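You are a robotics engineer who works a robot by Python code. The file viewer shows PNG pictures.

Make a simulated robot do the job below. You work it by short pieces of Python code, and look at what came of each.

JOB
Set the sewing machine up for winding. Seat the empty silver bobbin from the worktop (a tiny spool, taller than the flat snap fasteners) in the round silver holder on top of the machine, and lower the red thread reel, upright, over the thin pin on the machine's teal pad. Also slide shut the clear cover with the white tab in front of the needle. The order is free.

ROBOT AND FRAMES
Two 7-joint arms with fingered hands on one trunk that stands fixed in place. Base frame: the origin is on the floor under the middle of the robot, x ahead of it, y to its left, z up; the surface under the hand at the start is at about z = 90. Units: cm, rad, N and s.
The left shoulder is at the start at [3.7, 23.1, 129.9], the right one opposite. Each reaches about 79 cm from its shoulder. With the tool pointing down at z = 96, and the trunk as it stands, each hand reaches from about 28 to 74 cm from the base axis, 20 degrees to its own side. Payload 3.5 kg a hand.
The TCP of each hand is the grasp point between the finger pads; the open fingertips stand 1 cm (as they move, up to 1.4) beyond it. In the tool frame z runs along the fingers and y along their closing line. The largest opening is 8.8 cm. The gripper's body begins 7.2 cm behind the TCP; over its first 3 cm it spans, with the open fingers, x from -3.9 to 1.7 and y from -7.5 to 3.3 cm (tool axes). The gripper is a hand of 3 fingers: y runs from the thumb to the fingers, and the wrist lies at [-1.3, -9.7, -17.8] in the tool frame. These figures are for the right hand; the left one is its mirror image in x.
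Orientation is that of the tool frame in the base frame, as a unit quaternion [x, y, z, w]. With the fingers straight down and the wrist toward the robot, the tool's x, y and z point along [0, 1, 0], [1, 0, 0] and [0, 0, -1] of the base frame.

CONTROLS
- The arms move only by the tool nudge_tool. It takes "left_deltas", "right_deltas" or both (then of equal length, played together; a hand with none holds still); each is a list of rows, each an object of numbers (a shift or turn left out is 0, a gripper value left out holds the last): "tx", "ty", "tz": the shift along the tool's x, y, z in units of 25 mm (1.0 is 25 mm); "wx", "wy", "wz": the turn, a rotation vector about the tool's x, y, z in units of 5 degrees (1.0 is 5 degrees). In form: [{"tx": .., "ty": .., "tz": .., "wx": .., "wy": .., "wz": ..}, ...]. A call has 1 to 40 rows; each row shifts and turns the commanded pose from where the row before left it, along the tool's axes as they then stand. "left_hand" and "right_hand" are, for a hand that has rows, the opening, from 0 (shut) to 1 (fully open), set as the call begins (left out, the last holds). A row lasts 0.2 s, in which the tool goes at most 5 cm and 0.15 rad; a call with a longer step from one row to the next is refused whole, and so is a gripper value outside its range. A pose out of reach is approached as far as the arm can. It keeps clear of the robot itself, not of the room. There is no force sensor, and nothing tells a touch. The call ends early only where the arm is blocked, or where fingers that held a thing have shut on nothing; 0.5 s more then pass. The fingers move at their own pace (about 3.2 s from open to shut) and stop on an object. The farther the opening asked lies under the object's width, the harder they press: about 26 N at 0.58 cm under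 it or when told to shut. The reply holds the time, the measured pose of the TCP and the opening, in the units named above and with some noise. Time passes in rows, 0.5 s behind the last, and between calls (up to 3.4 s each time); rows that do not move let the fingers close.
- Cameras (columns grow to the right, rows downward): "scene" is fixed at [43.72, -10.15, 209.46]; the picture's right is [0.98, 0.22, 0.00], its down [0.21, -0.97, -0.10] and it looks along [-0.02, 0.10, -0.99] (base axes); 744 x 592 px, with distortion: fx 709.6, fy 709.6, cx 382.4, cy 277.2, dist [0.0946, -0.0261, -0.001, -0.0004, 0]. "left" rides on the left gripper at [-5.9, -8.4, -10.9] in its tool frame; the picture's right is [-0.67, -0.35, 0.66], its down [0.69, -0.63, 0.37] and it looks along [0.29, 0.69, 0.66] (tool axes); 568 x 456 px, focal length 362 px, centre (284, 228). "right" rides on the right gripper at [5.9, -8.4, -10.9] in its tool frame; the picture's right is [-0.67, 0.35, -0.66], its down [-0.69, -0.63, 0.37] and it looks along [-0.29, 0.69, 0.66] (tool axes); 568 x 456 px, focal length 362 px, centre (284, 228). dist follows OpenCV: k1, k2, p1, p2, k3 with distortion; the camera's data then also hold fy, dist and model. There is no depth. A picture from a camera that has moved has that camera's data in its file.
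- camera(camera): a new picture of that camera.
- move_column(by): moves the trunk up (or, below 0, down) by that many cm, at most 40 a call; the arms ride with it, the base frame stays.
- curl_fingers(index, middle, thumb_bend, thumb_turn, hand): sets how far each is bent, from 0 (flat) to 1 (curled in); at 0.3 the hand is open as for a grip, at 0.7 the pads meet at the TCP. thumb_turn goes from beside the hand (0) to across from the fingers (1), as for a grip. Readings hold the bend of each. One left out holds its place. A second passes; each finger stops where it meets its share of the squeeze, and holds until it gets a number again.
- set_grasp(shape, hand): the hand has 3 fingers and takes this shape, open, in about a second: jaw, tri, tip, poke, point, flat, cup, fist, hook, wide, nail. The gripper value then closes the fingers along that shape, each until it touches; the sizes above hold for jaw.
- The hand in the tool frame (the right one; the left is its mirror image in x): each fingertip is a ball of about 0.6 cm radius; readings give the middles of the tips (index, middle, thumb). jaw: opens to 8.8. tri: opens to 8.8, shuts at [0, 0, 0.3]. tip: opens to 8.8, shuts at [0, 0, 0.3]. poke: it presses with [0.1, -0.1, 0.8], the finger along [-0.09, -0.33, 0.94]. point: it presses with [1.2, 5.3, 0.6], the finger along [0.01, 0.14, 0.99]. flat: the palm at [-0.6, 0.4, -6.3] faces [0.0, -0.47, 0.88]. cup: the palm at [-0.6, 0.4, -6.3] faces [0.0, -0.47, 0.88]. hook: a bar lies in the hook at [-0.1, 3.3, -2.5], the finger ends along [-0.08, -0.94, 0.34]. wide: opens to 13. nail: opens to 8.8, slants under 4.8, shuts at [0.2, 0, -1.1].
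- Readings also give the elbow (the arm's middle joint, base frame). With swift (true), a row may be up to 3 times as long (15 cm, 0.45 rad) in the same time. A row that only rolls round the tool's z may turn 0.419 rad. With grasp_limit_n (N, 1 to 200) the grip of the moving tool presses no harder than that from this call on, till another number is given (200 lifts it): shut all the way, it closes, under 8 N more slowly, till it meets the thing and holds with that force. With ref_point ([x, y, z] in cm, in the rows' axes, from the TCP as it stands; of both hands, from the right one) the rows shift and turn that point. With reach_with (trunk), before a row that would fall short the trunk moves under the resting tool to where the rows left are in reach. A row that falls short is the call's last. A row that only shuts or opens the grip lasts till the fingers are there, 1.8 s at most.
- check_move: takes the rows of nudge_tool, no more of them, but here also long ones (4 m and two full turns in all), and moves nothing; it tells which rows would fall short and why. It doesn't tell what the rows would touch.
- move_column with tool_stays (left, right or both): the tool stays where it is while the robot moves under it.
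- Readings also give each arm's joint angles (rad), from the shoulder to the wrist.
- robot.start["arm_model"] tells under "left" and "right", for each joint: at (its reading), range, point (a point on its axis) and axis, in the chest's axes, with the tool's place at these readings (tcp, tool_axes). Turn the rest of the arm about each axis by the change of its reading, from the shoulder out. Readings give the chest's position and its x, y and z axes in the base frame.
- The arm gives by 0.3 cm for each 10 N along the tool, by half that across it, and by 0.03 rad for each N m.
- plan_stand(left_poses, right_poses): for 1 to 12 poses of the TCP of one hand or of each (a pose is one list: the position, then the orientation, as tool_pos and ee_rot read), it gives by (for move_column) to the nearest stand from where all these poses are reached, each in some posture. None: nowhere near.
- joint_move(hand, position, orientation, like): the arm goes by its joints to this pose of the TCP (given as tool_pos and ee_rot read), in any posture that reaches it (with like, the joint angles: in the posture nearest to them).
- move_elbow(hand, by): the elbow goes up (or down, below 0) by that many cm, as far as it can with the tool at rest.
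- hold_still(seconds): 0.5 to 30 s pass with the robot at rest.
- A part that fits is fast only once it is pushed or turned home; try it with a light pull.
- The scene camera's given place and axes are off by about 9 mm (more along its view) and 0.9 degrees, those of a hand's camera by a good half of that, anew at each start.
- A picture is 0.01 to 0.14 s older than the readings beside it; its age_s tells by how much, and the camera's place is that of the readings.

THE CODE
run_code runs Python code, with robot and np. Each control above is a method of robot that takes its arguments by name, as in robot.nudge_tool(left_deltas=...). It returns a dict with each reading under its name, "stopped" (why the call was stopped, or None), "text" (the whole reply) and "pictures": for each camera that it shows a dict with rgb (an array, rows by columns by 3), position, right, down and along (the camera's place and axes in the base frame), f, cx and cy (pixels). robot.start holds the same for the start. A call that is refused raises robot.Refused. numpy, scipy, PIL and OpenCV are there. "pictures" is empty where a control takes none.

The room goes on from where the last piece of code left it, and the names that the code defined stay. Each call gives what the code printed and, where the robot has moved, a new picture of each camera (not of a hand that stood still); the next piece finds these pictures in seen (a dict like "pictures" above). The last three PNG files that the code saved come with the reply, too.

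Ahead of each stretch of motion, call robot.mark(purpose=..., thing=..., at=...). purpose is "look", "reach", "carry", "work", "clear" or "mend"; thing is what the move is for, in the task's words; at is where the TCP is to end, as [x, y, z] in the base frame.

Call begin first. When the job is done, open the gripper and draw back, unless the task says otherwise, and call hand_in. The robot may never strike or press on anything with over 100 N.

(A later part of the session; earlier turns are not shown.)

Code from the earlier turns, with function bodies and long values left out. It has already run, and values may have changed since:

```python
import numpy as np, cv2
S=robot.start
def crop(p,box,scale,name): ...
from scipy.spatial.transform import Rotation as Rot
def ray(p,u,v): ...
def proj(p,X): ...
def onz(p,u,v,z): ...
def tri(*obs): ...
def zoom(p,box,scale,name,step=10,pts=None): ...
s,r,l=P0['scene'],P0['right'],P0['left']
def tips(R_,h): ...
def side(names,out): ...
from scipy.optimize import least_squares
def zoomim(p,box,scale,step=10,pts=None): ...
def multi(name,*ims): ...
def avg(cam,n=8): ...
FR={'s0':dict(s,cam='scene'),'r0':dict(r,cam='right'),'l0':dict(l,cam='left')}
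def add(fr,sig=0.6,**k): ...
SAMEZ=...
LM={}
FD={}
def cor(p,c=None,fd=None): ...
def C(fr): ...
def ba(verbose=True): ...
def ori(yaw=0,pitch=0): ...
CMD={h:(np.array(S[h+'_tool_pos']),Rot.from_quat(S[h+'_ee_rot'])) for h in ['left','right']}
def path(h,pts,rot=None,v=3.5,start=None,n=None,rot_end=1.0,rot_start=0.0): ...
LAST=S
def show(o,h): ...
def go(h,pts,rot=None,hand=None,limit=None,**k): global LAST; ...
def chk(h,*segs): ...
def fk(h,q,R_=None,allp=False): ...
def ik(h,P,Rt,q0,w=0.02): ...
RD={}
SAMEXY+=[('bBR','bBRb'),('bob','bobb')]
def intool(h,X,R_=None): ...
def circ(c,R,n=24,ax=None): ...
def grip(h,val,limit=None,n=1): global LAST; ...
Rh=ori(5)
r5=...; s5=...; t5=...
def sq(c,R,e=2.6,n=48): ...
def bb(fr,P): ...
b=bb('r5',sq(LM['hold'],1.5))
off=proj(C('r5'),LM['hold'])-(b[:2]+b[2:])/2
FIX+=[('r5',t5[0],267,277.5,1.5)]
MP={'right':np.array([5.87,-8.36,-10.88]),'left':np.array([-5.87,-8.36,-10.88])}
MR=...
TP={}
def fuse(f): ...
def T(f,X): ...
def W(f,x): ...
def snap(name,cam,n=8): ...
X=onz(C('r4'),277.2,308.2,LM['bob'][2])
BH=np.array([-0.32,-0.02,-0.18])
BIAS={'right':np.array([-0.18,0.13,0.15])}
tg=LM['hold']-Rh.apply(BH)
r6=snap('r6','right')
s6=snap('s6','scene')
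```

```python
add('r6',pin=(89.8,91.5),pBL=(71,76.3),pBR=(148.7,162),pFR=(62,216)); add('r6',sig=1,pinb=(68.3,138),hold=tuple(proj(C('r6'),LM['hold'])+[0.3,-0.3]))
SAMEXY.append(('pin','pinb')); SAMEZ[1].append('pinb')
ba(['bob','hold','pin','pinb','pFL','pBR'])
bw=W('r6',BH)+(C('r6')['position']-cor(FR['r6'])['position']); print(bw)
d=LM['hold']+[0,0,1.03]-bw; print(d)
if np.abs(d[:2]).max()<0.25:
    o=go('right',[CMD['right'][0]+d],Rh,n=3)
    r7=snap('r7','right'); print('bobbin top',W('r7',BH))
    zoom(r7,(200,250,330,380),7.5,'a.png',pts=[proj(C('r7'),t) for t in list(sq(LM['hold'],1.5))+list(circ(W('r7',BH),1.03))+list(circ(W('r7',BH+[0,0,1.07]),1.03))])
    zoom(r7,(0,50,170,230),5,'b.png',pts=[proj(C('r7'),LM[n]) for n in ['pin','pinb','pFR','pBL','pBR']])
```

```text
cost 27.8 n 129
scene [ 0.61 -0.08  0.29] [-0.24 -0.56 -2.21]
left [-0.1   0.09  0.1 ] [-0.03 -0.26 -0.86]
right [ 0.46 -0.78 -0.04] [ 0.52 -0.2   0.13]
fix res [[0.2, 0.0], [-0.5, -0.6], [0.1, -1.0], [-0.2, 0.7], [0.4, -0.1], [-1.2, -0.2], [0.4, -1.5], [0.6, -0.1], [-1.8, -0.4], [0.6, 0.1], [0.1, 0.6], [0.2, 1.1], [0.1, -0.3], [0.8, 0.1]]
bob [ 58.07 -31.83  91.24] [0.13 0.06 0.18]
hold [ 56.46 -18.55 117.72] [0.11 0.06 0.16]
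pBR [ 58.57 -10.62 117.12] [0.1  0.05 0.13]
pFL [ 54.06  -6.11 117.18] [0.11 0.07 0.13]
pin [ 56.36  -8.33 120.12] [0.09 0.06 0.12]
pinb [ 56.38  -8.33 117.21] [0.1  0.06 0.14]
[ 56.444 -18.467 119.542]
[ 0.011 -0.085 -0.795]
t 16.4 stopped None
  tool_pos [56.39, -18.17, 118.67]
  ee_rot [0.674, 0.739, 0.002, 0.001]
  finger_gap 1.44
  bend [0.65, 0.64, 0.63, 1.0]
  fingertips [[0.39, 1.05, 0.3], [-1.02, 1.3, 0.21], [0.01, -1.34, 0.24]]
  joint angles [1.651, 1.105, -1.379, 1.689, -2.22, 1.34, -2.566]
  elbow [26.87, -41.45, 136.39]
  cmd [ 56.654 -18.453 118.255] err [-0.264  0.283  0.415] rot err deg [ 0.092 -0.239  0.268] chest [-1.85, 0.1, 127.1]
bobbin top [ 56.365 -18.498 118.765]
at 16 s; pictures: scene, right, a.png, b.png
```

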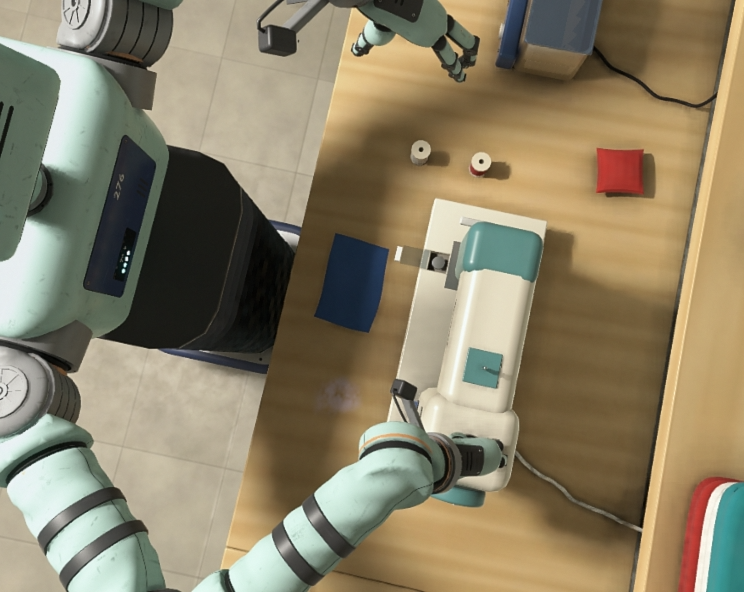

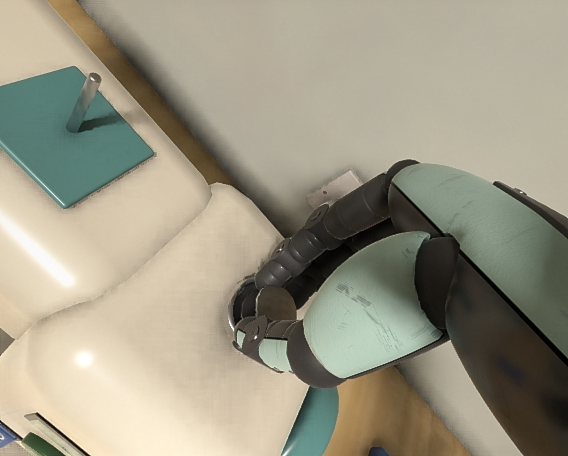

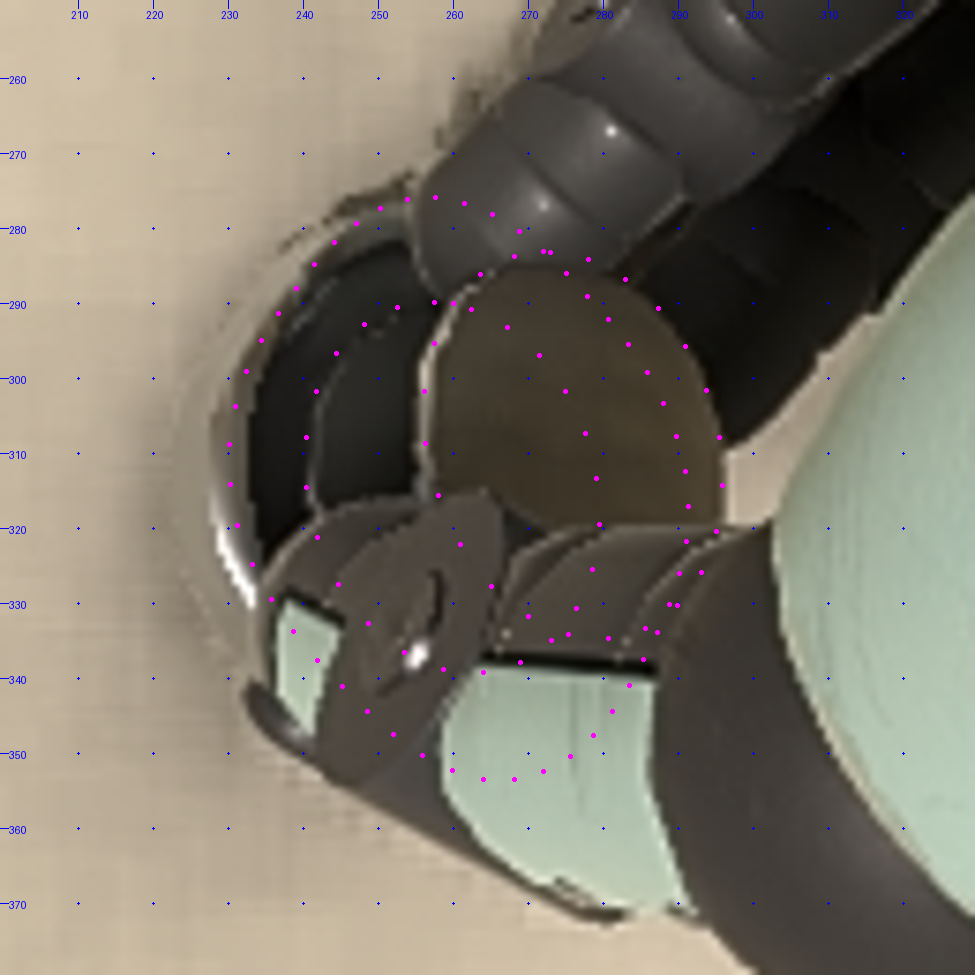

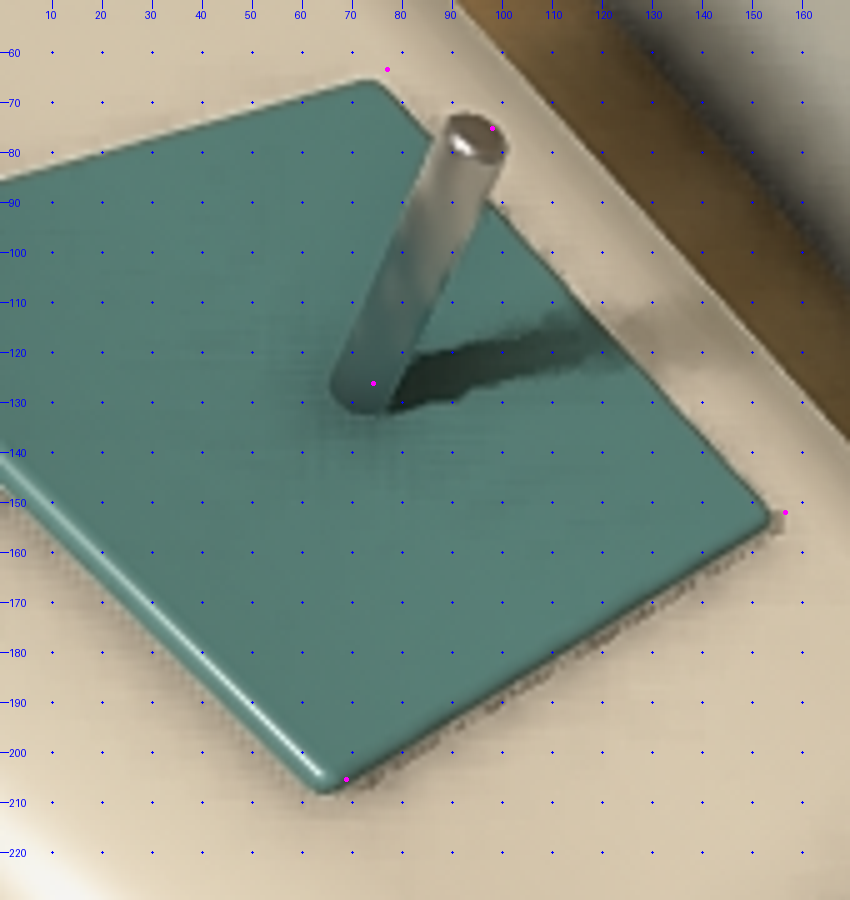

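```python
def relpose(fr,obs,sp=0.15,sr=0.002):
    def e(x):
        c=cor(FR[fr],None,x); return np.r_[np.concatenate([(proj(c,LM[n])-uv)/0.5 for n,uv in obs.items()]),x[:3]/sr,x[3:]/sp]
    o=least_squares(e,np.zeros(6)); return o.x,cor(FR[fr],None,o.x),o.fun
zoom(r7,(10,395,60,440),8,'a.png',pts=[proj(C('r7'),LM['lcd'])])
ob7=dict(pin=(94.9,77.3),pBL=(74.2,65),pBR=(153.8,153.3),pFR=(65.8,206.7),pinb=(72,127),hold=proj(C('r7'),LM['hold'])+[-2.3,0.8])
x,c7,f=relpose('r7',ob7); print(f.round(1))
def campt(fr,xt):
    c=cor(FR[fr]); return np.array([c['right'],c['down'],c['along']])@(W(fr,xt)-c['position'])
def fromcam(c,xc): return c['position']+np.array([c['right'],c['down'],c['along']]).T@xc
print(fromcam(c7,campt('r7',BH)),LM['hold'])
```

```text
[ 0.1 -0.6  0.5 -0.5  0.7 -0.2  0.2  0.  -0.8  1.3 -0.5 -0.   0.   0.2  0.3  0.7 -0.3 -0.2]
[ 56.412 -18.533 118.869] [ 56.455 -18.551 117.717]
at 16 s; pictures: a.png
```

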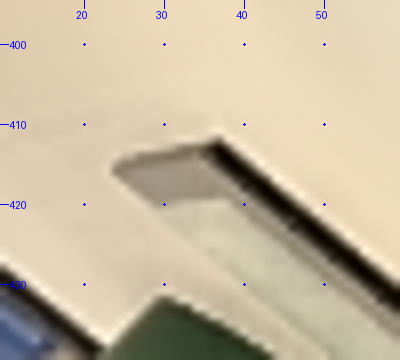

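```python
robot.mark(purpose='clear',thing='empty silver bobbin',at=[56.4,-18.2,118.7])
grip('right',0.38,n=2)
r8=snap('r8','right')
zoom(r8,(200,250,330,380),7.5,'a.png',pts=[proj(C('r8'),t) for t in list(sq(LM['hold'],1.5))+list(circ(LM['hold']+[0,0,0.6],1.03))])
```

```text
t 19.0 stopped None
  tool_pos [56.54, -18.35, 118.48]
  ee_rot [0.674, 0.738, 0.001, 0.001]
  finger_gap 3.47
  bend [0.55, 0.55, 0.54, 1.0]
  fingertips [[0.49, 2.31, 0.22], [-0.96, 2.32, 0.34], [0.0, -2.29, 0.37]]
  joint angles [1.649, 1.105, -1.381, 1.691, -2.222, 1.339, -2.564]
  elbow [26.87, -41.45, 136.39]
  cmd [ 56.654 -18.453 118.255] err [-0.114  0.103  0.225] rot err deg [ 0.007 -0.162  0.19 ] chest [-1.59, 0.04, 127.05]
at 19 s; pictures: scene, right, a.png
```

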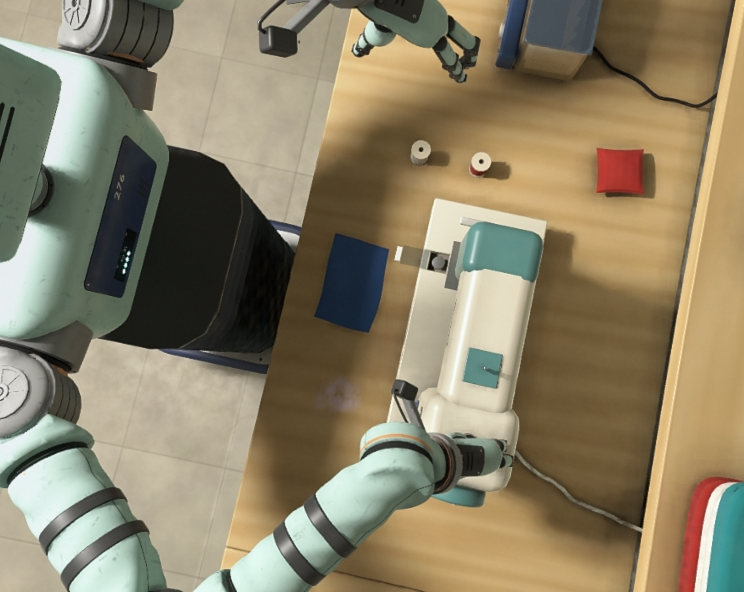

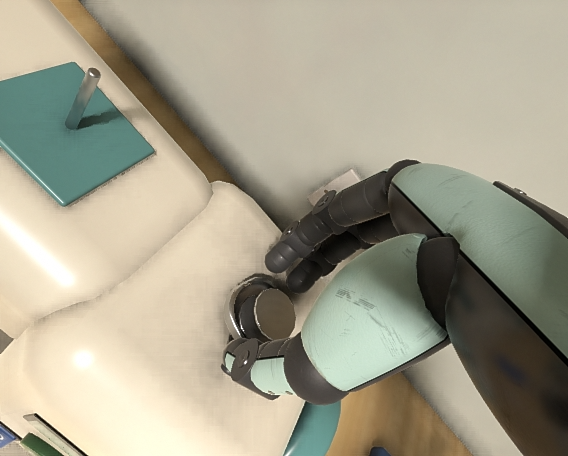

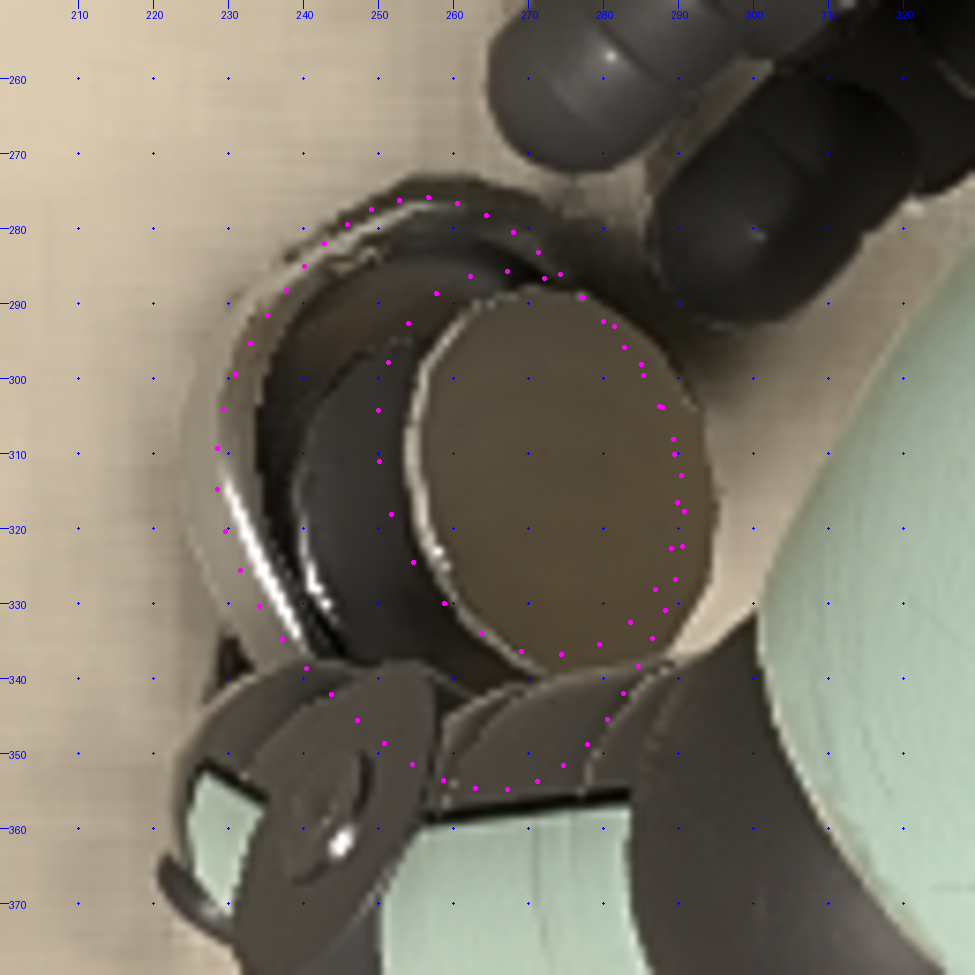

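```python
for z in [118.2,118.4,118.6]: print(onz(C('r8'),275.6,313.2,z))
pts=[(56.4,-18.5,122),(49,-20,124),(40,-21.5,120)]; Rr=ori(0,22)
rows,_=path('right',pts,Rr,rot_start=0.15); c=robot.check_move(right_deltas=rows)['text']; print(len(rows),c)
if c.startswith('every'):
    robot.mark(purpose='clear',thing='empty silver bobbin',at=[40,-21.5,120])
    o=go('right',pts,Rr,rot_start=0.15)
    r9=snap('r9','right'); s9=snap('s9','scene')
    u,v=proj(C('r9'),LM['hold']).astype(int)
    multi('a.png',zoomim(r9,(u-30,v-30,u+30,v+30),11),zoomim(s9,(445,420,500,475),12))
    u,v=proj(C('r9'),LM['pinb']).astype(int)
    zoom(r9,(u-45,v-50,u+55,v+45),9,'b.png',pts=[proj(C('r9'),LM[n]) for n in ['pin','pinb','pFR','pFL','pBL','pBR']])
```

```text
[ 56.635 -18.856 118.2  ]
[ 56.484 -18.76  118.4  ]
[ 56.333 -18.664 118.6  ]
9 right hand would fall short: row 8, 9 (row 8: joint 4, 5 at its end (1 is at the shoulder); short by 1.0 cm and 0.017 rad; another posture of the arm reaches the last pose; with reach_with the robot looks for a place from which the rows are in reach)
right fingertips at the last pose, as now bent (base frame): [[42.1, -20.9, 120.7], [42.1, -22.4, 120.7], [37.8, -21.4, 119.0]]
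at 19 s; pictures: scene
```

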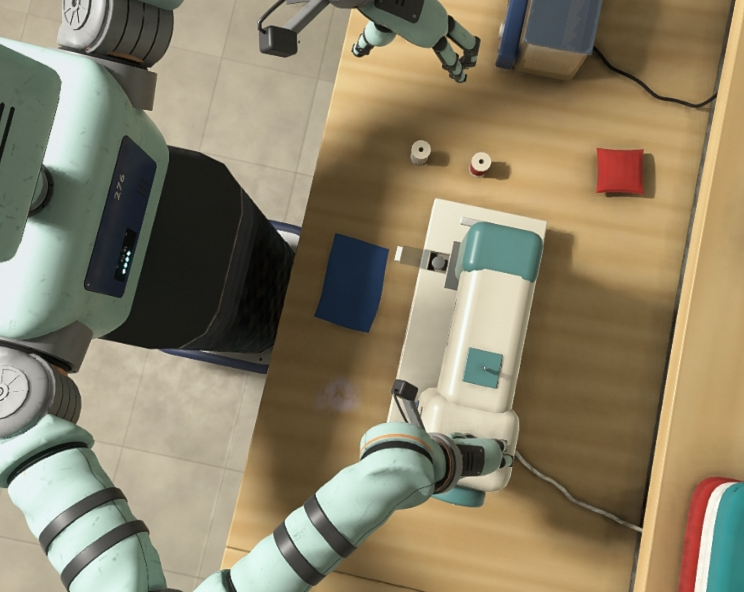

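```python
def vcam(h,P,Rt):
    M=(Rt*MR[h]).as_matrix(); return cor(dict(position=np.array(P)+Rt.apply(MP[h]),right=M[:,0],down=M[:,1],along=M[:,2],f=362,cx=284,cy=228,cam=h))
for P,yw,pt in [((44,-25,123),10,15),((45,-27,123),15,18),((44,-24,124),5,15),((47,-30,123),20,20)]:
    Rr=ori(yw,pt); pts=[(56.4,-18.5,122),(52,-21,124),P]
    rows,_=path('right',pts,Rr,rot_start=0.15); c=vcam('right',P,Rr)
    print(P,yw,pt,c['position'],[proj(c,X) for X in [LM['pinb'],LM['pin']+[0,0,5],LM['hold']]],robot.check_move(right_deltas=rows)['text'].split('\n')[0])
```

```text
(44, -25, 123) 10 15 [ 32.591 -21.303 131.762] [array([121.538,  69.395]), array([186.523, -23.05 ]), array([219.329, 176.165])] every row is in reach
(45, -27, 123) 15 18 [ 32.883 -24.426 131.195] [array([110.077,  67.676]), array([174.503, -22.399]), array([201.717, 173.947])] every row is in reach
(44, -24, 124) 5 15 [ 32.956 -19.323 132.762] [array([100.173,  79.431]), array([163.877, -14.608]), array([207.165, 185.084])] every row is in reach
(47, -30, 123) 20 20 [ 34.442 -28.588 130.805] [array([84.702, 50.187]), array([147.872, -42.287]), array([170.737, 157.108])] every row is in reach
at 19 s; pictures: scene
```

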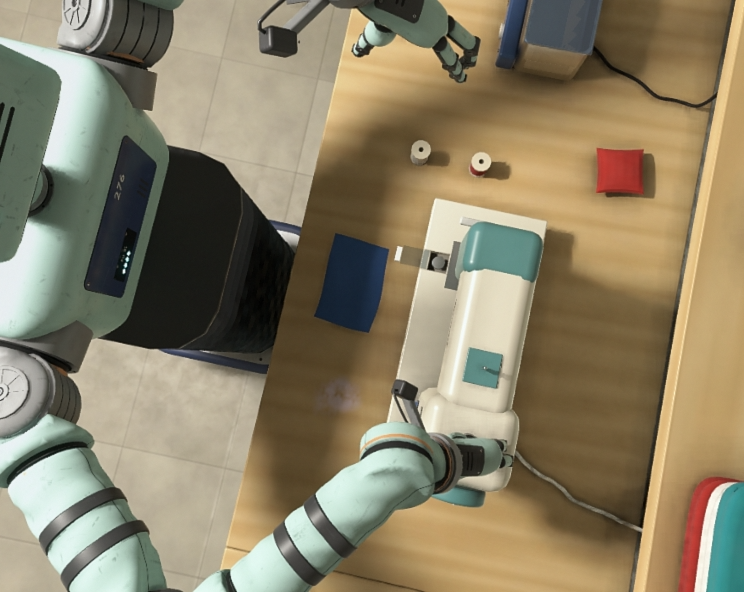

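```python
best=None
for P,yw,pt in [((44,-20,125),8,24),((44,-20.5,126),8,21),((44,-21,127),8,19),((44,-23,126),8,18)]:
    Rr=ori(yw,pt); pts=[(56.4,-18.5,122),(52,-19.2,125),P]
    rows,_=path('right',pts,Rr,rot_start=0.15); c=vcam('right',P,Rr); tx=robot.check_move(right_deltas=rows)['text'].split('\n')[0]
    print(P,yw,pt,c['position'],[proj(c,X) for X in [LM['pinb'],LM['pin']+[0,0,5],LM['hold']]],tx)
    if tx.startswith('every'): best=(pts,Rr); break
if best:
    robot.mark(purpose='clear',thing='empty silver bobbin',at=list(P))
    o=go('right',pts,Rr,rot_start=0.15)
    r9=snap('r9','right'); s9=snap('s9','scene')
    u,v=proj(C('r9'),LM['hold']).astype(int)
    multi('a.png',zoomim(r9,(u-30,v-30,u+30,v+30),11),zoomim(s9,(445,420,500,475),12))
    u,v=proj(C('r9'),LM['pinb']).astype(int)
    zoom(r9,(u-45,v-50,u+55,v+45),9,'b.png',pts=[proj(C('r9'),LM[n]) for n in ['pin','pinb','pFR','pFL','pBL','pBR']])
```

```text
(44, -20, 125) 8 24 [ 31.499 -16.08  131.996] [array([121.65 , 161.744]), array([190.841,  85.208]), array([220.334, 257.381])] every row is in reach
t 21.1 stopped None
  tool_pos [43.84, -19.98, 125.16]
  ee_rot [0.643, 0.737, 0.159, 0.137]
  finger_gap 3.5
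  bend [0.55, 0.55, 0.54, 1.0]
  fingertips [[0.49, 2.31, 0.22], [-0.96, 2.32, 0.34], [0.0, -2.29, 0.37]]
  joint angles [1.642, 1.567, -1.251, 2.454, -2.602, 1.326, -2.119]
  elbow [15.99, -49.8, 138.47]
  cmd [ 44. -20. 125.] err [-0.16  0.02  0.16] rot err deg [ 0.174 -0.2   -0.176] chest [-1.79, 0.06, 127.07]
at 21 s; pictures: scene, right, a.png, b.png
```

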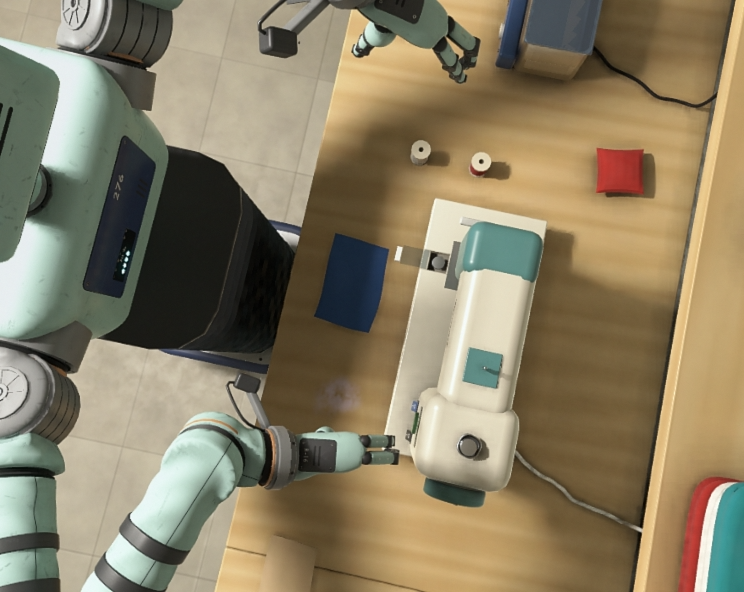

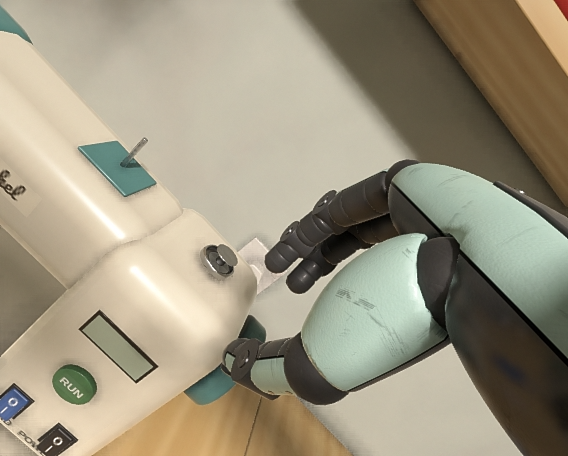

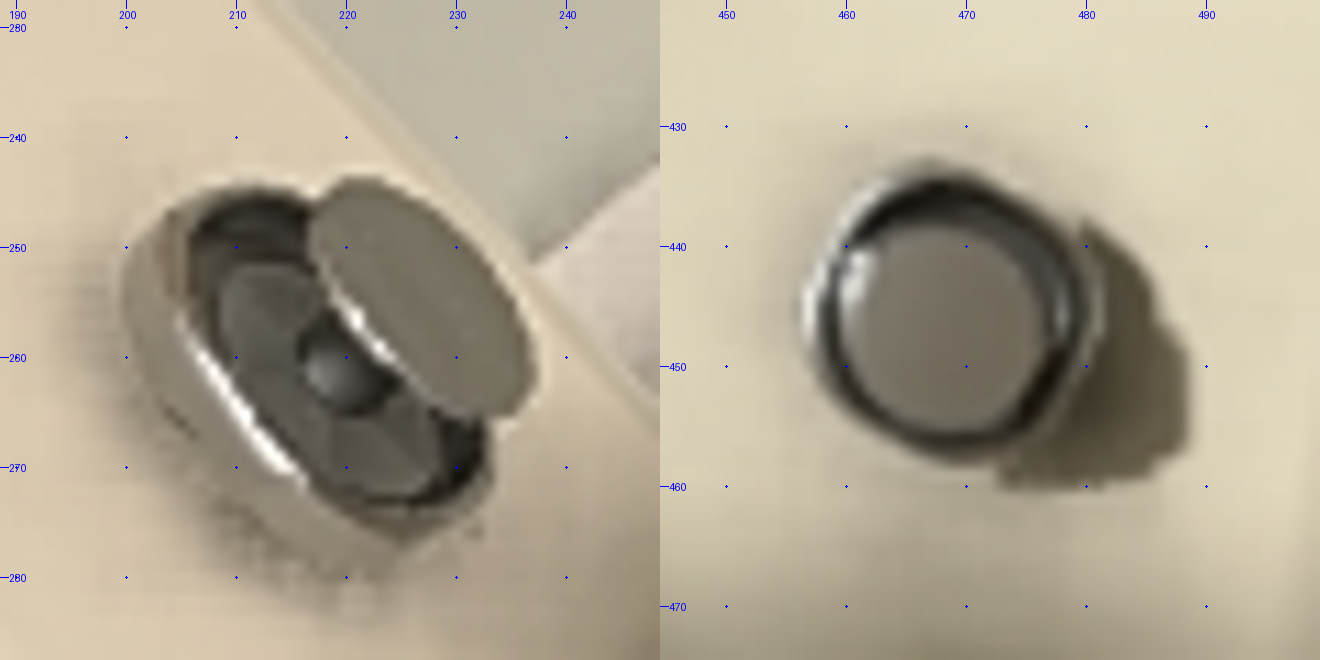

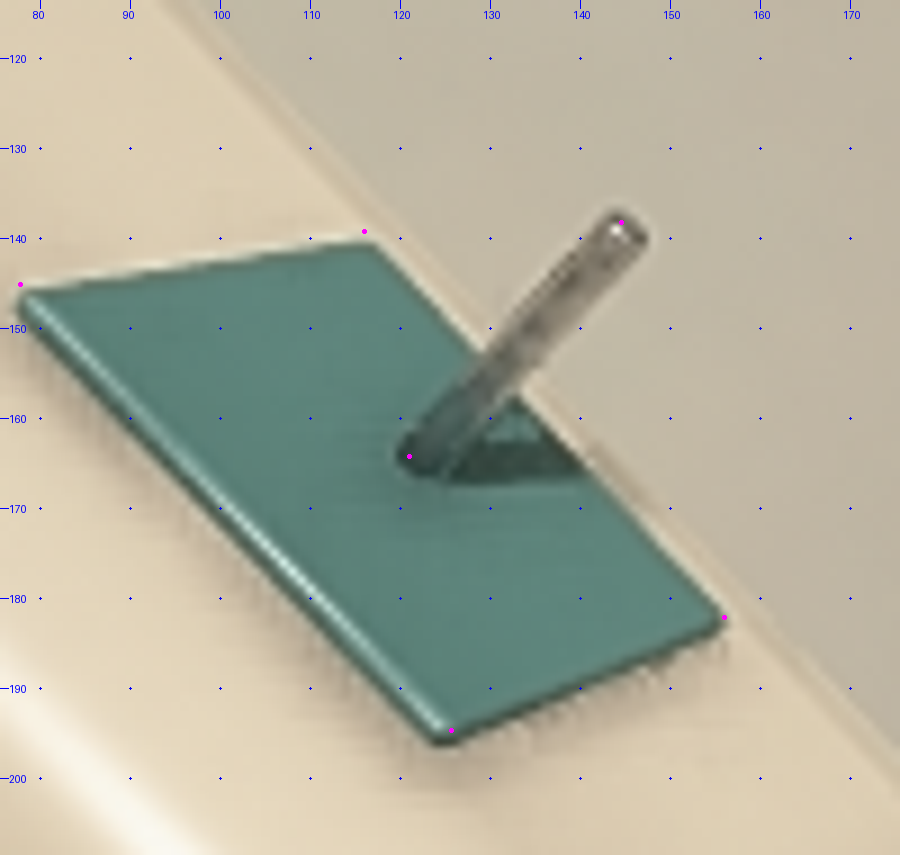

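```python
add('r9',pin=(145.2,139),pBL=(116.8,140),pBR=(156.3,182.5),pFR=(125.6,195),pFL=(78,145.7)); add('r9',sig=1,pinb=(122.5,164))
add('r9',bob2=(227.2,254.5)); add('s9',bob2=(468.3,446.9)); add('r8',bob2=(275.8,313.2))
ba(['bob2','hold','pin','pinb','pFL','pBR'])
multi('a.png',zoomim(s5,(450,427,490,465),18),zoomim(s9,(450,427,490,465),18))
b2=LM['bob2']
multi('b.png',zoomim(r9,(192,235,245,288),13,pts=[proj(C('r9'),x) for x in list(circ(b2,1.03))+list(circ(b2-[0,0,0.98],1.03))]),zoomim(r9,(192,235,245,288),13,pts=[proj(C('r9'),x) for x in list(circ(LM['hold'],1.5))+list(circ(LM['hold']-[0,0,0.6],1.5))]))
multi('c.png',zoomim(r9,(0,300,170,456),4,step=20),zoomim(r,(130,205,225,290),7))
```

```text
cost 29.5 n 144
scene [ 0.63 -0.05  0.31] [-0.28 -0.51 -2.24]
left [-0.08  0.05  0.11] [-0.01 -0.25 -0.9 ]
right [ 0.47 -0.78 -0.  ] [ 0.52 -0.19  0.14]
fix res [[0.2, 0.0], [-0.5, -0.5], [0.1, -0.9], [-0.2, 0.7], [0.3, -0.2], [-1.2, -0.3], [0.4, -1.6], [0.6, -0.1], [-1.8, -0.3], [0.6, 0.3], [0.1, 0.5], [0.2, 1.2], [0.2, -0.3], [0.9, 0.1]]
bob2 [ 56.35 -18.67 118.57] [0.09 0.05 0.1 ]
hold [ 56.46 -18.56 117.72] [0.1  0.05 0.15]
pBR [ 58.57 -10.63 117.14] [0.09 0.05 0.1 ]
pFL [ 54.06  -6.12 117.19] [0.09 0.06 0.1 ]
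pin [ 56.36  -8.35 120.14] [0.08 0.05 0.09]
pinb [ 56.38  -8.35 117.26] [0.08 0.05 0.11]
at 21 s; pictures: a.png, b.png, c.png
```

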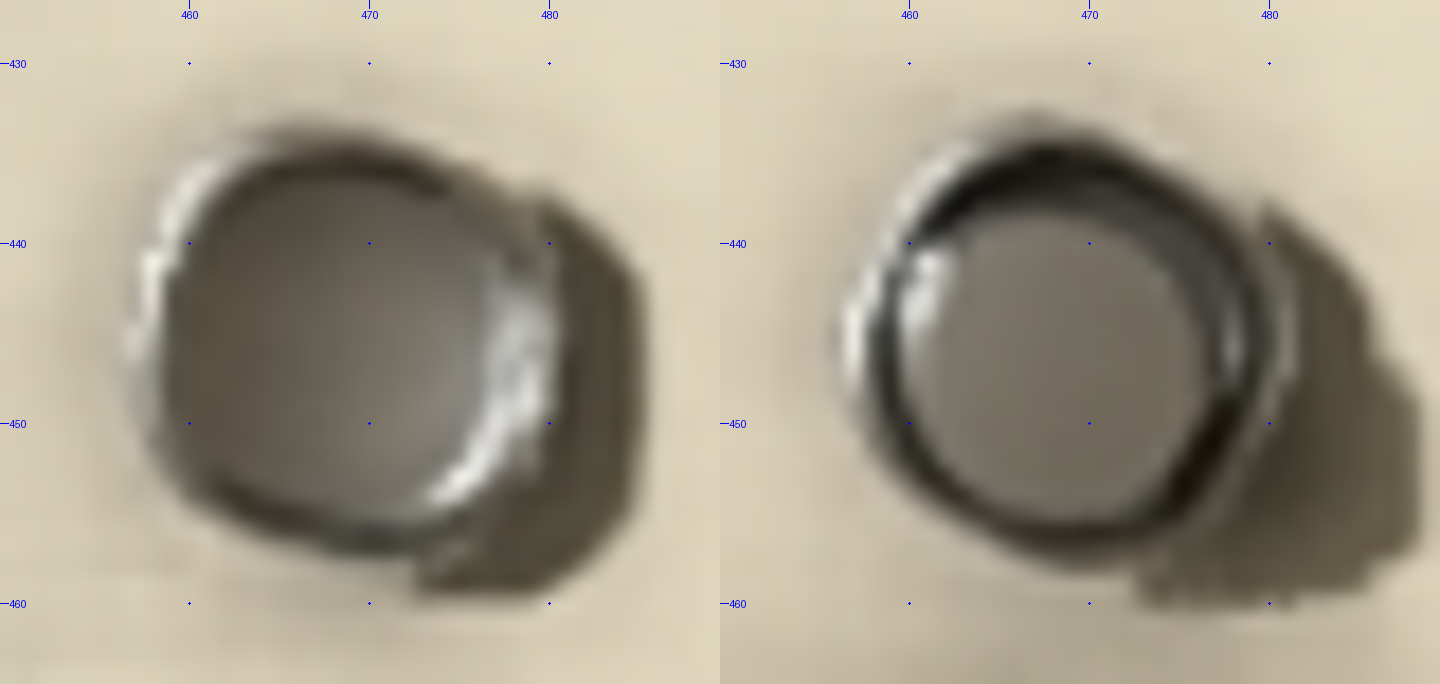

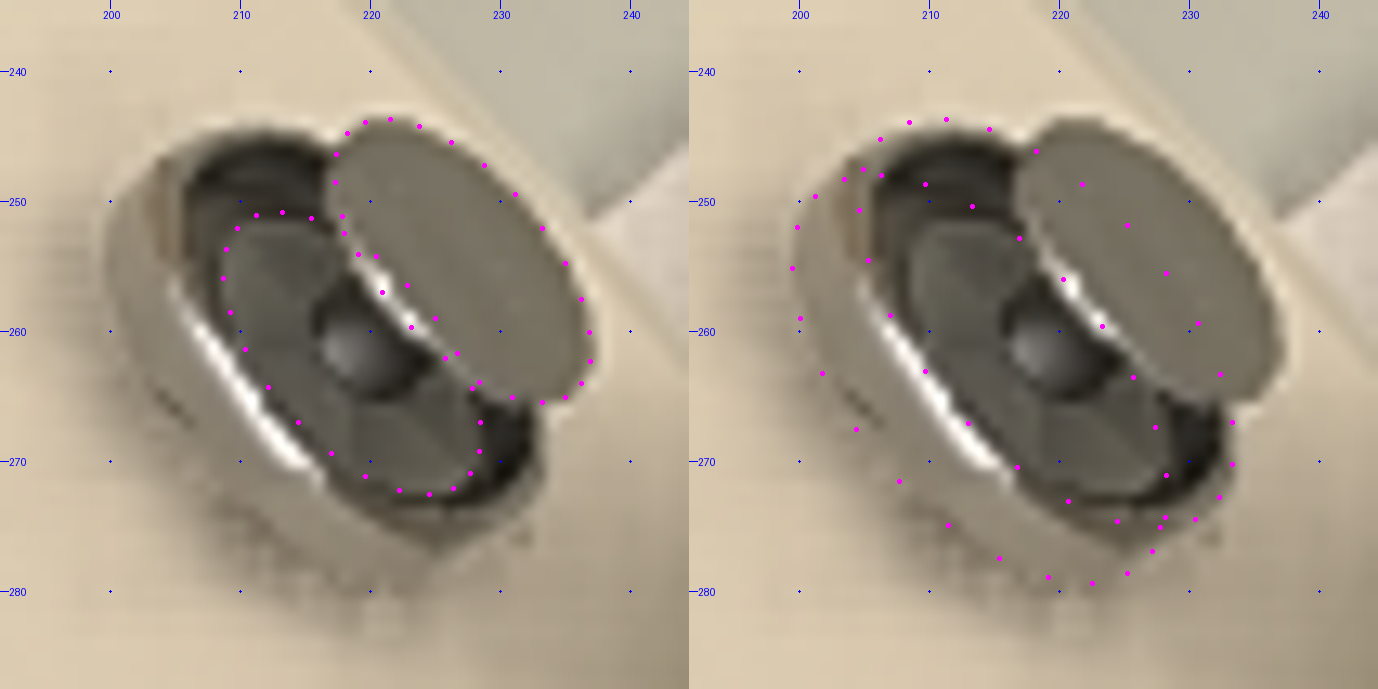

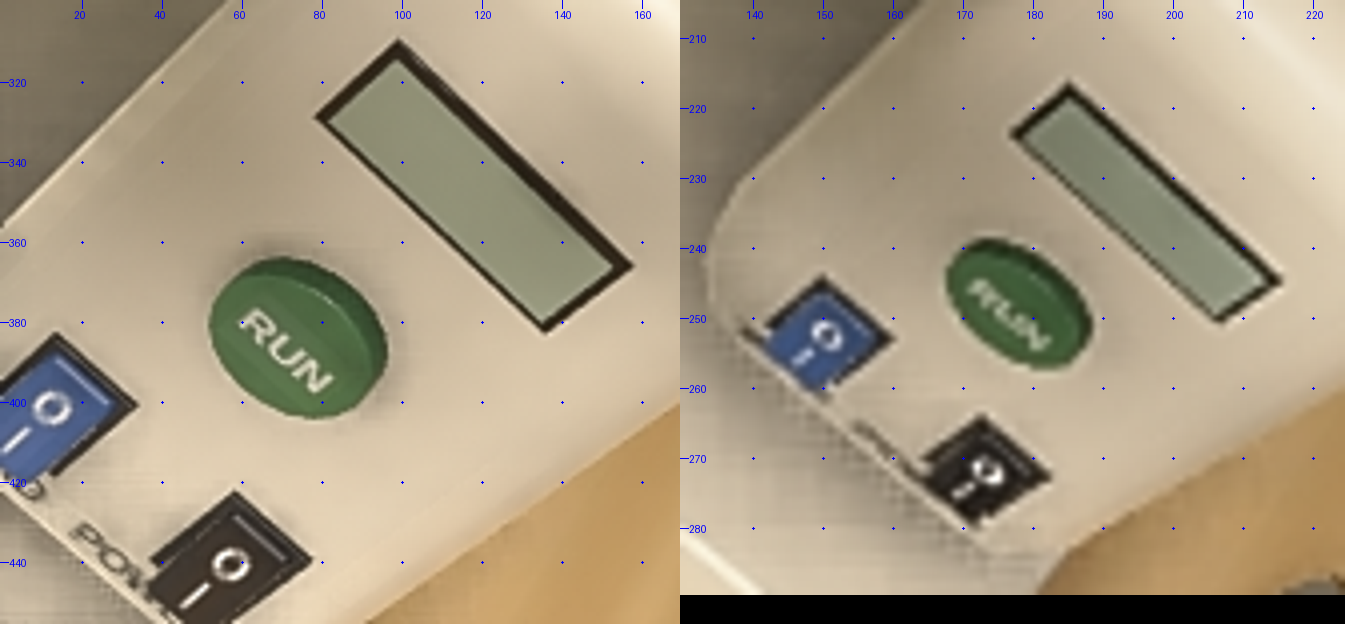

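```python
zoom(r5,(130,225,220,315),10,'b.png',pts=[proj(C('r5'),t) for t in list(sq(LM['hold'],1.3))+list(sq(LM['hold']-[0,0,.28],1.3))])
Rc=ori(0,22)
for yw in [0,15,25]:
    chk('left',([(37,13,120),(35.5,8,102)],Rc,8),([(35.5,7,94.8),(40,7,94.8)],None,4),([(39,8,99),(44,20,103),(52.5,26,99),(52.5,26,92.5)],ori(yw),10),([(51,25,115),(52,15,126),(56.4,-8.4,125),(56.4,-8.4,119.7)],None,14))
```

```text
left hand would fall short: row 5, 6, 7, 8, 9, 10, 11, 12, 13, 14, 15, 16 (row 5: joint 4 at its end (1 is at the shoulder); short by 6.6 cm and 0.052 rad; another posture of the arm reaches the last pose; with reach_with the robot looks for a place from which the rows are in reach)
left fingertips at the last pose, as now bent (base frame): [[61.1, -8.8, 119.5], [61.2, -7.4, 119.4], [51.2, -8.3, 119.6]]
left hand would fall short: row 5, 6, 7, 8, 9, 10, 11, 12, 13, 14, 15, 16 (row 5: joint 4 at its end (1 is at the shoulder); short by 6.6 cm and 0.052 rad; another posture of the arm reaches the last pose; with reach_with the robot looks for a place from which the rows are in reach)
left fingertips at the last pose, as now bent (base frame): [[61.1, -7.5, 119.6], [60.8, -6.1, 119.5], [51.4, -9.6, 119.7]]
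left hand would fall short: row 5, 6, 7, 8, 9, 10, 11, 12, 13, 14, 15, 16 (row 5: joint 4 at its end (1 is at the shoulder); short by 6.6 cm and 0.052 rad; another posture of the arm reaches the last pose; with reach_with the robot looks for a place from which the rows are in reach)
left fingertips at the last pose, as now bent (base frame): [[60.8, -6.7, 119.6], [60.3, -5.4, 119.5], [51.7, -10.4, 119.6]]
at 21 s; pictures: scene, b.png
```

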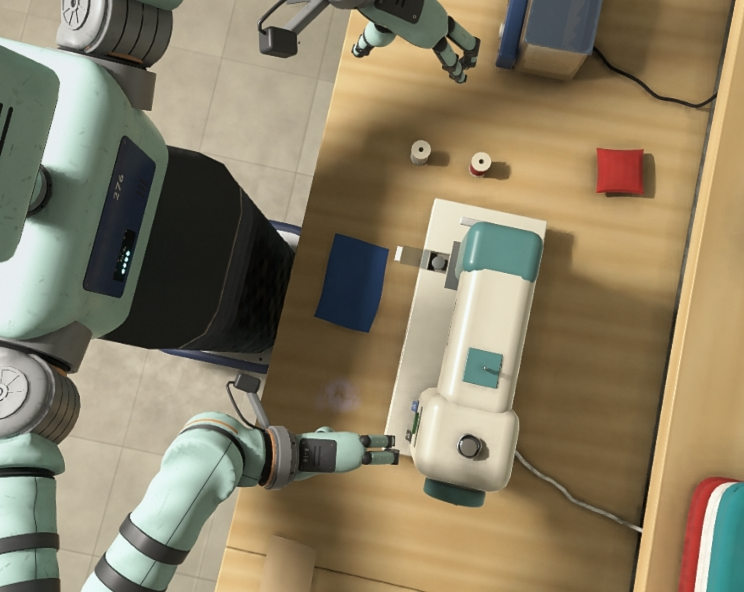

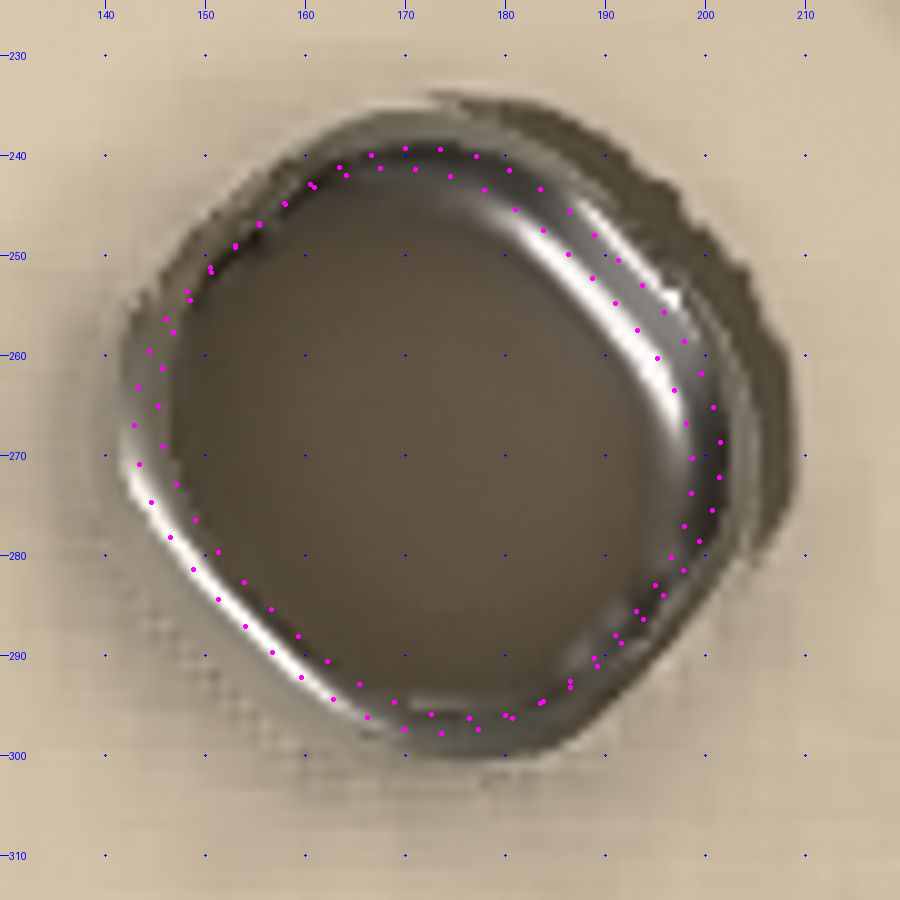

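```python
pts=[(41,10,122),(37,7.3,101)]
rows,ps=path('left',pts,Rc,rot_start=0.3)
r2_,p2=path('left',[(35.5,7,94.8),(40,7,94.8)],start=ps[-1],n=5)
c=robot.check_move(left_deltas=rows+r2_)['text']; print(len(rows),c)
if c.startswith('every'):
    robot.mark(purpose='reach',thing='clear cover with the white tab',at=[35.8,6.9,94.8])
    o=go('left',pts,Rc,rot_start=0.3)
    l1=snap('l1','left'); s10=snap('s10','scene'); tl1=tips(LAST,'left')
    zoom(l1,(270,150,450,330),5.5,'a.png',pts=[proj(C('l1'),x) for x in [LM['wBL'],LM['wBR'],LM['nFL'],LM['nFR'],[41.7,8.3,96.8],[41.7,5.86,96.8]]])
    zoom(s10,(320,210,460,300),7,'b.png',pts=[proj(C('s10'),x) for x in tl1])
```

```text
20 every row is in reach
left fingertips at the last pose, as now bent (base frame): [[44.4, 6.6, 96.5], [44.6, 8.0, 96.5], [35.2, 7.1, 92.9]]
t 26.3 stopped None
  tool_pos [36.73, 7.56, 101.1]
  ee_rot [0.693, 0.695, 0.134, 0.134]
  finger_gap 8.79
  bend [0.3, 0.3, 0.3, 0.97]
  fingertips [[-0.54, 4.92, 0.21], [0.92, 4.96, 0.32], [0.06, -5.05, 0.08]]
  joint angles [1.187, 0.696, -1.613, 2.41, 0.977, -2.374, 2.805]
  elbow [30.69, 35.69, 119.31]
  cmd [ 37.    7.3 101. ] err [-0.27  0.26  0.1 ] rot err deg [-0.031  0.143  0.159] chest [-1.7, -0.04, 126.95]
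at 26 s; pictures: scene, left, a.png, b.png
```

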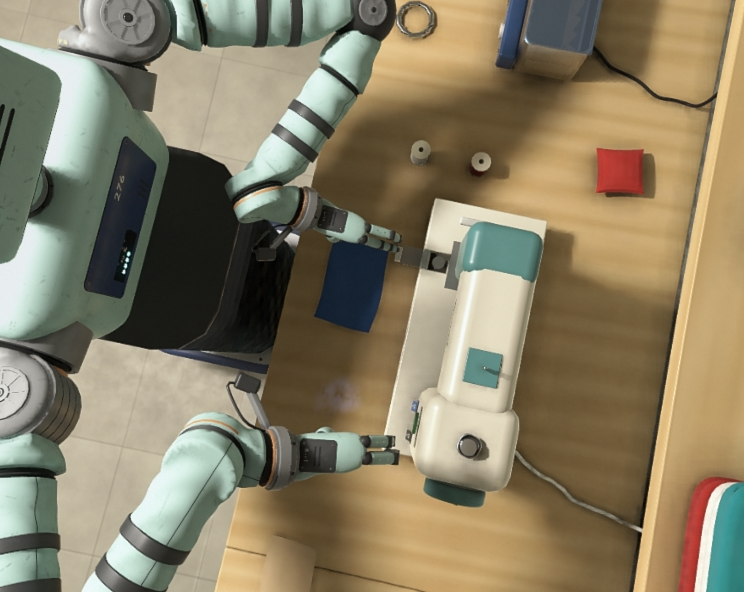

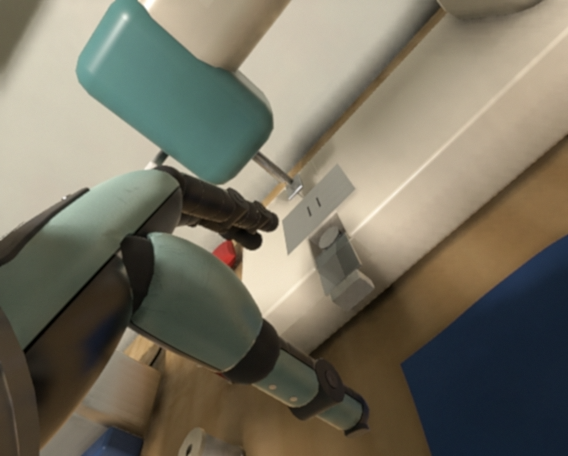

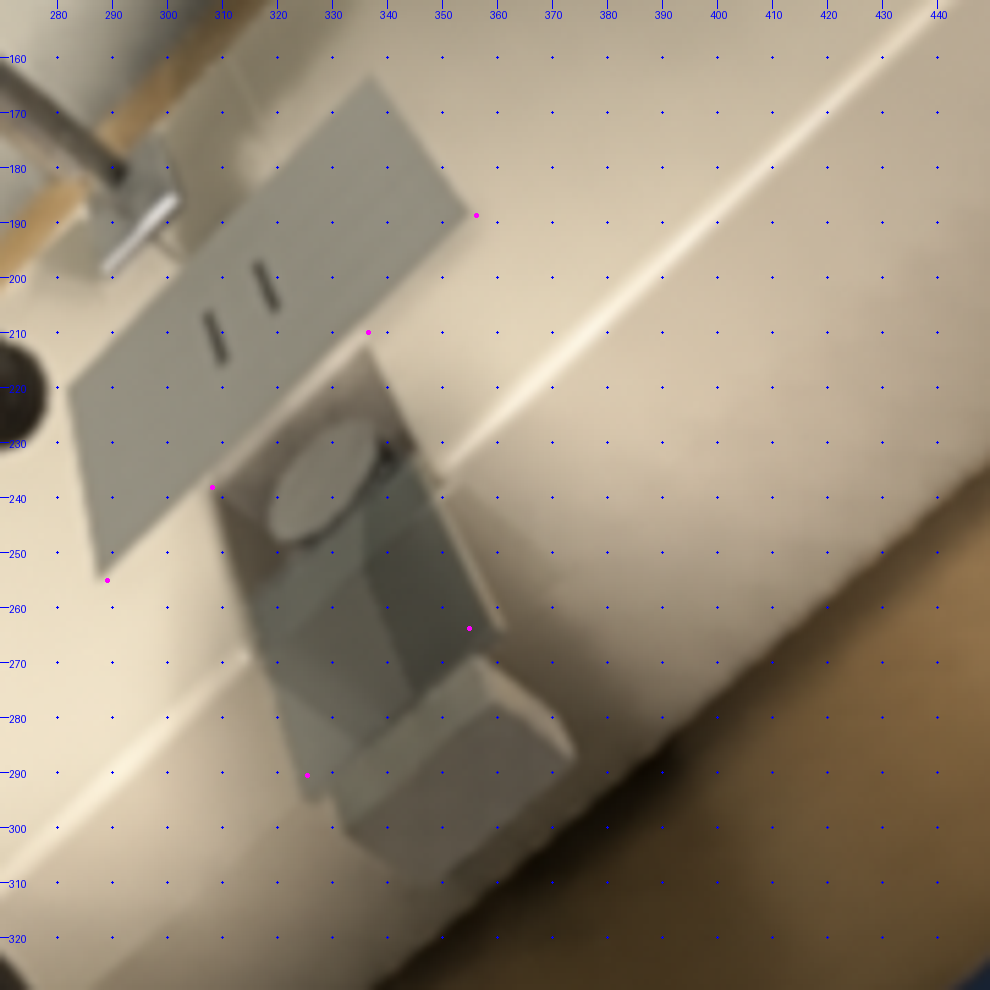

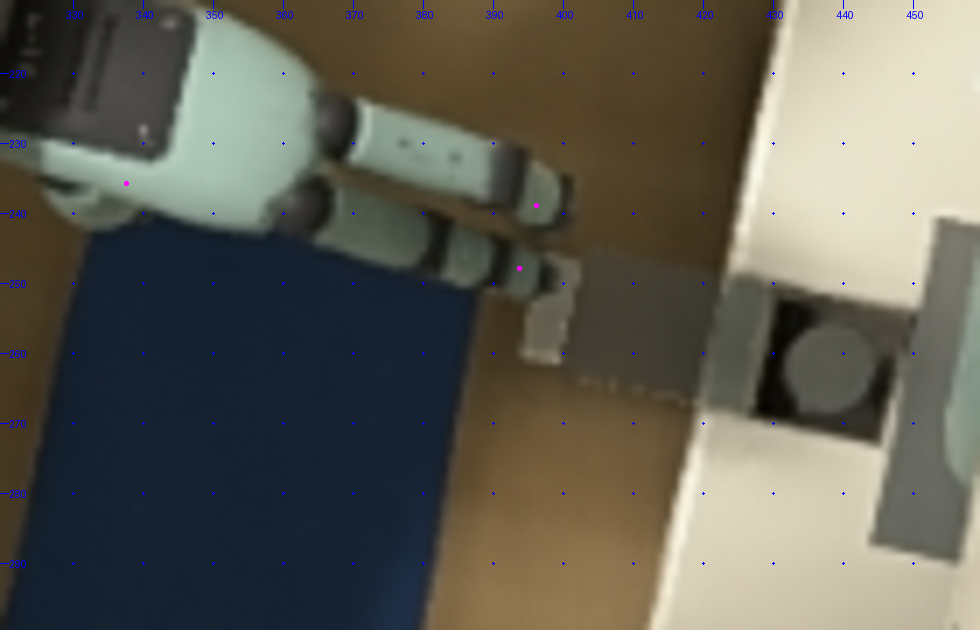

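```python
add('l1',nFL=(287.5,255),nFR=(355,188.3),nBR=(337,162.8),wBL=(307.5,238.5),wBR=(336,211.5))
add('l1',sig=1,tFL=(332,301),tFR=(359,277),tFRb=(374.3,287.3),tBR=(356,268.3),cFL=(325.3,295),cFR=(360.5,262.5),wb=(328.5,237))
add('s0',tFL=(396.8,245.3),tFR=(393.6,259.8),tBR=(399,260.8),cFL=(403.5,244.8),cFR=(399.5,263),wb=(437.8,262.2),cloth2=(388.5,248.8))
add('l1',sig=1.2,cloth2=(400.5,364.5))
SAMEXY.append(('tFR','tFRb'))
FIX+=[('s10',W('l1',LAST['left_fingertips'][0]),394.3,248.6,1.0),('s10',W('l1',LAST['left_fingertips'][1]),396.7,238.3,1.0)]
ba(['tFL','tFR','tFRb','tBR','cFL','cFR','wBL','wBR','bFL','bFLb','red','grey','pin'])
```

```text
cost 33.7 n 166
scene [ 0.65 -0.13  0.26] [-0.18 -0.48 -2.26]
left [-0.13  0.06  0.09] [ 0.   -0.29 -0.94]
right [ 0.48 -0.8  -0.04] [ 0.52 -0.19  0.12]
fix res [[0.2, 0.1], [-0.5, -0.5], [-0.2, -0.5], [-0.5, 1.0], [0.4, -0.2], [-1.1, -0.3], [0.6, -1.7], [0.6, -0.1], [-1.8, -0.3], [0.6, 0.0], [0.2, 0.5], [0.2, 1.1], [0.2, -0.3], [0.9, 0.1], [-0.3, 0.0], [-0.2, 1.4]]
bFL [46.05 17.76 95.95] [0.12 0.09 0.11]
bFLb [46.05 17.75 90.3 ] [0.12 0.1  0.15]
cFL [42.65  8.9  95.89] [0.13 0.09 0.14]
cFR [42.64  5.78 95.95] [0.13 0.08 0.14]
grey [42.02 25.99 93.77] [0.14 0.17 0.52]
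pin [ 56.34  -8.35 120.15] [0.07 0.05 0.08]
red [52.48 26.08 93.78] [0.17 0.17 0.52]
tBR [42.47  6.18 95.97] [0.13 0.08 0.14]
tFL [41.6   8.53 95.97] [0.13 0.09 0.14]
tFR [41.56  6.19 96.01] [0.13 0.08 0.15]
tFRb [41.57  6.17 94.71] [0.13 0.08 0.16]
wBL [50.32  8.99 95.93] [0.11 0.07 0.1 ]
wBR [50.35  5.71 95.88] [0.1  0.07 0.1 ]
at 26 s; pictures: none, as the robot has not moved
```

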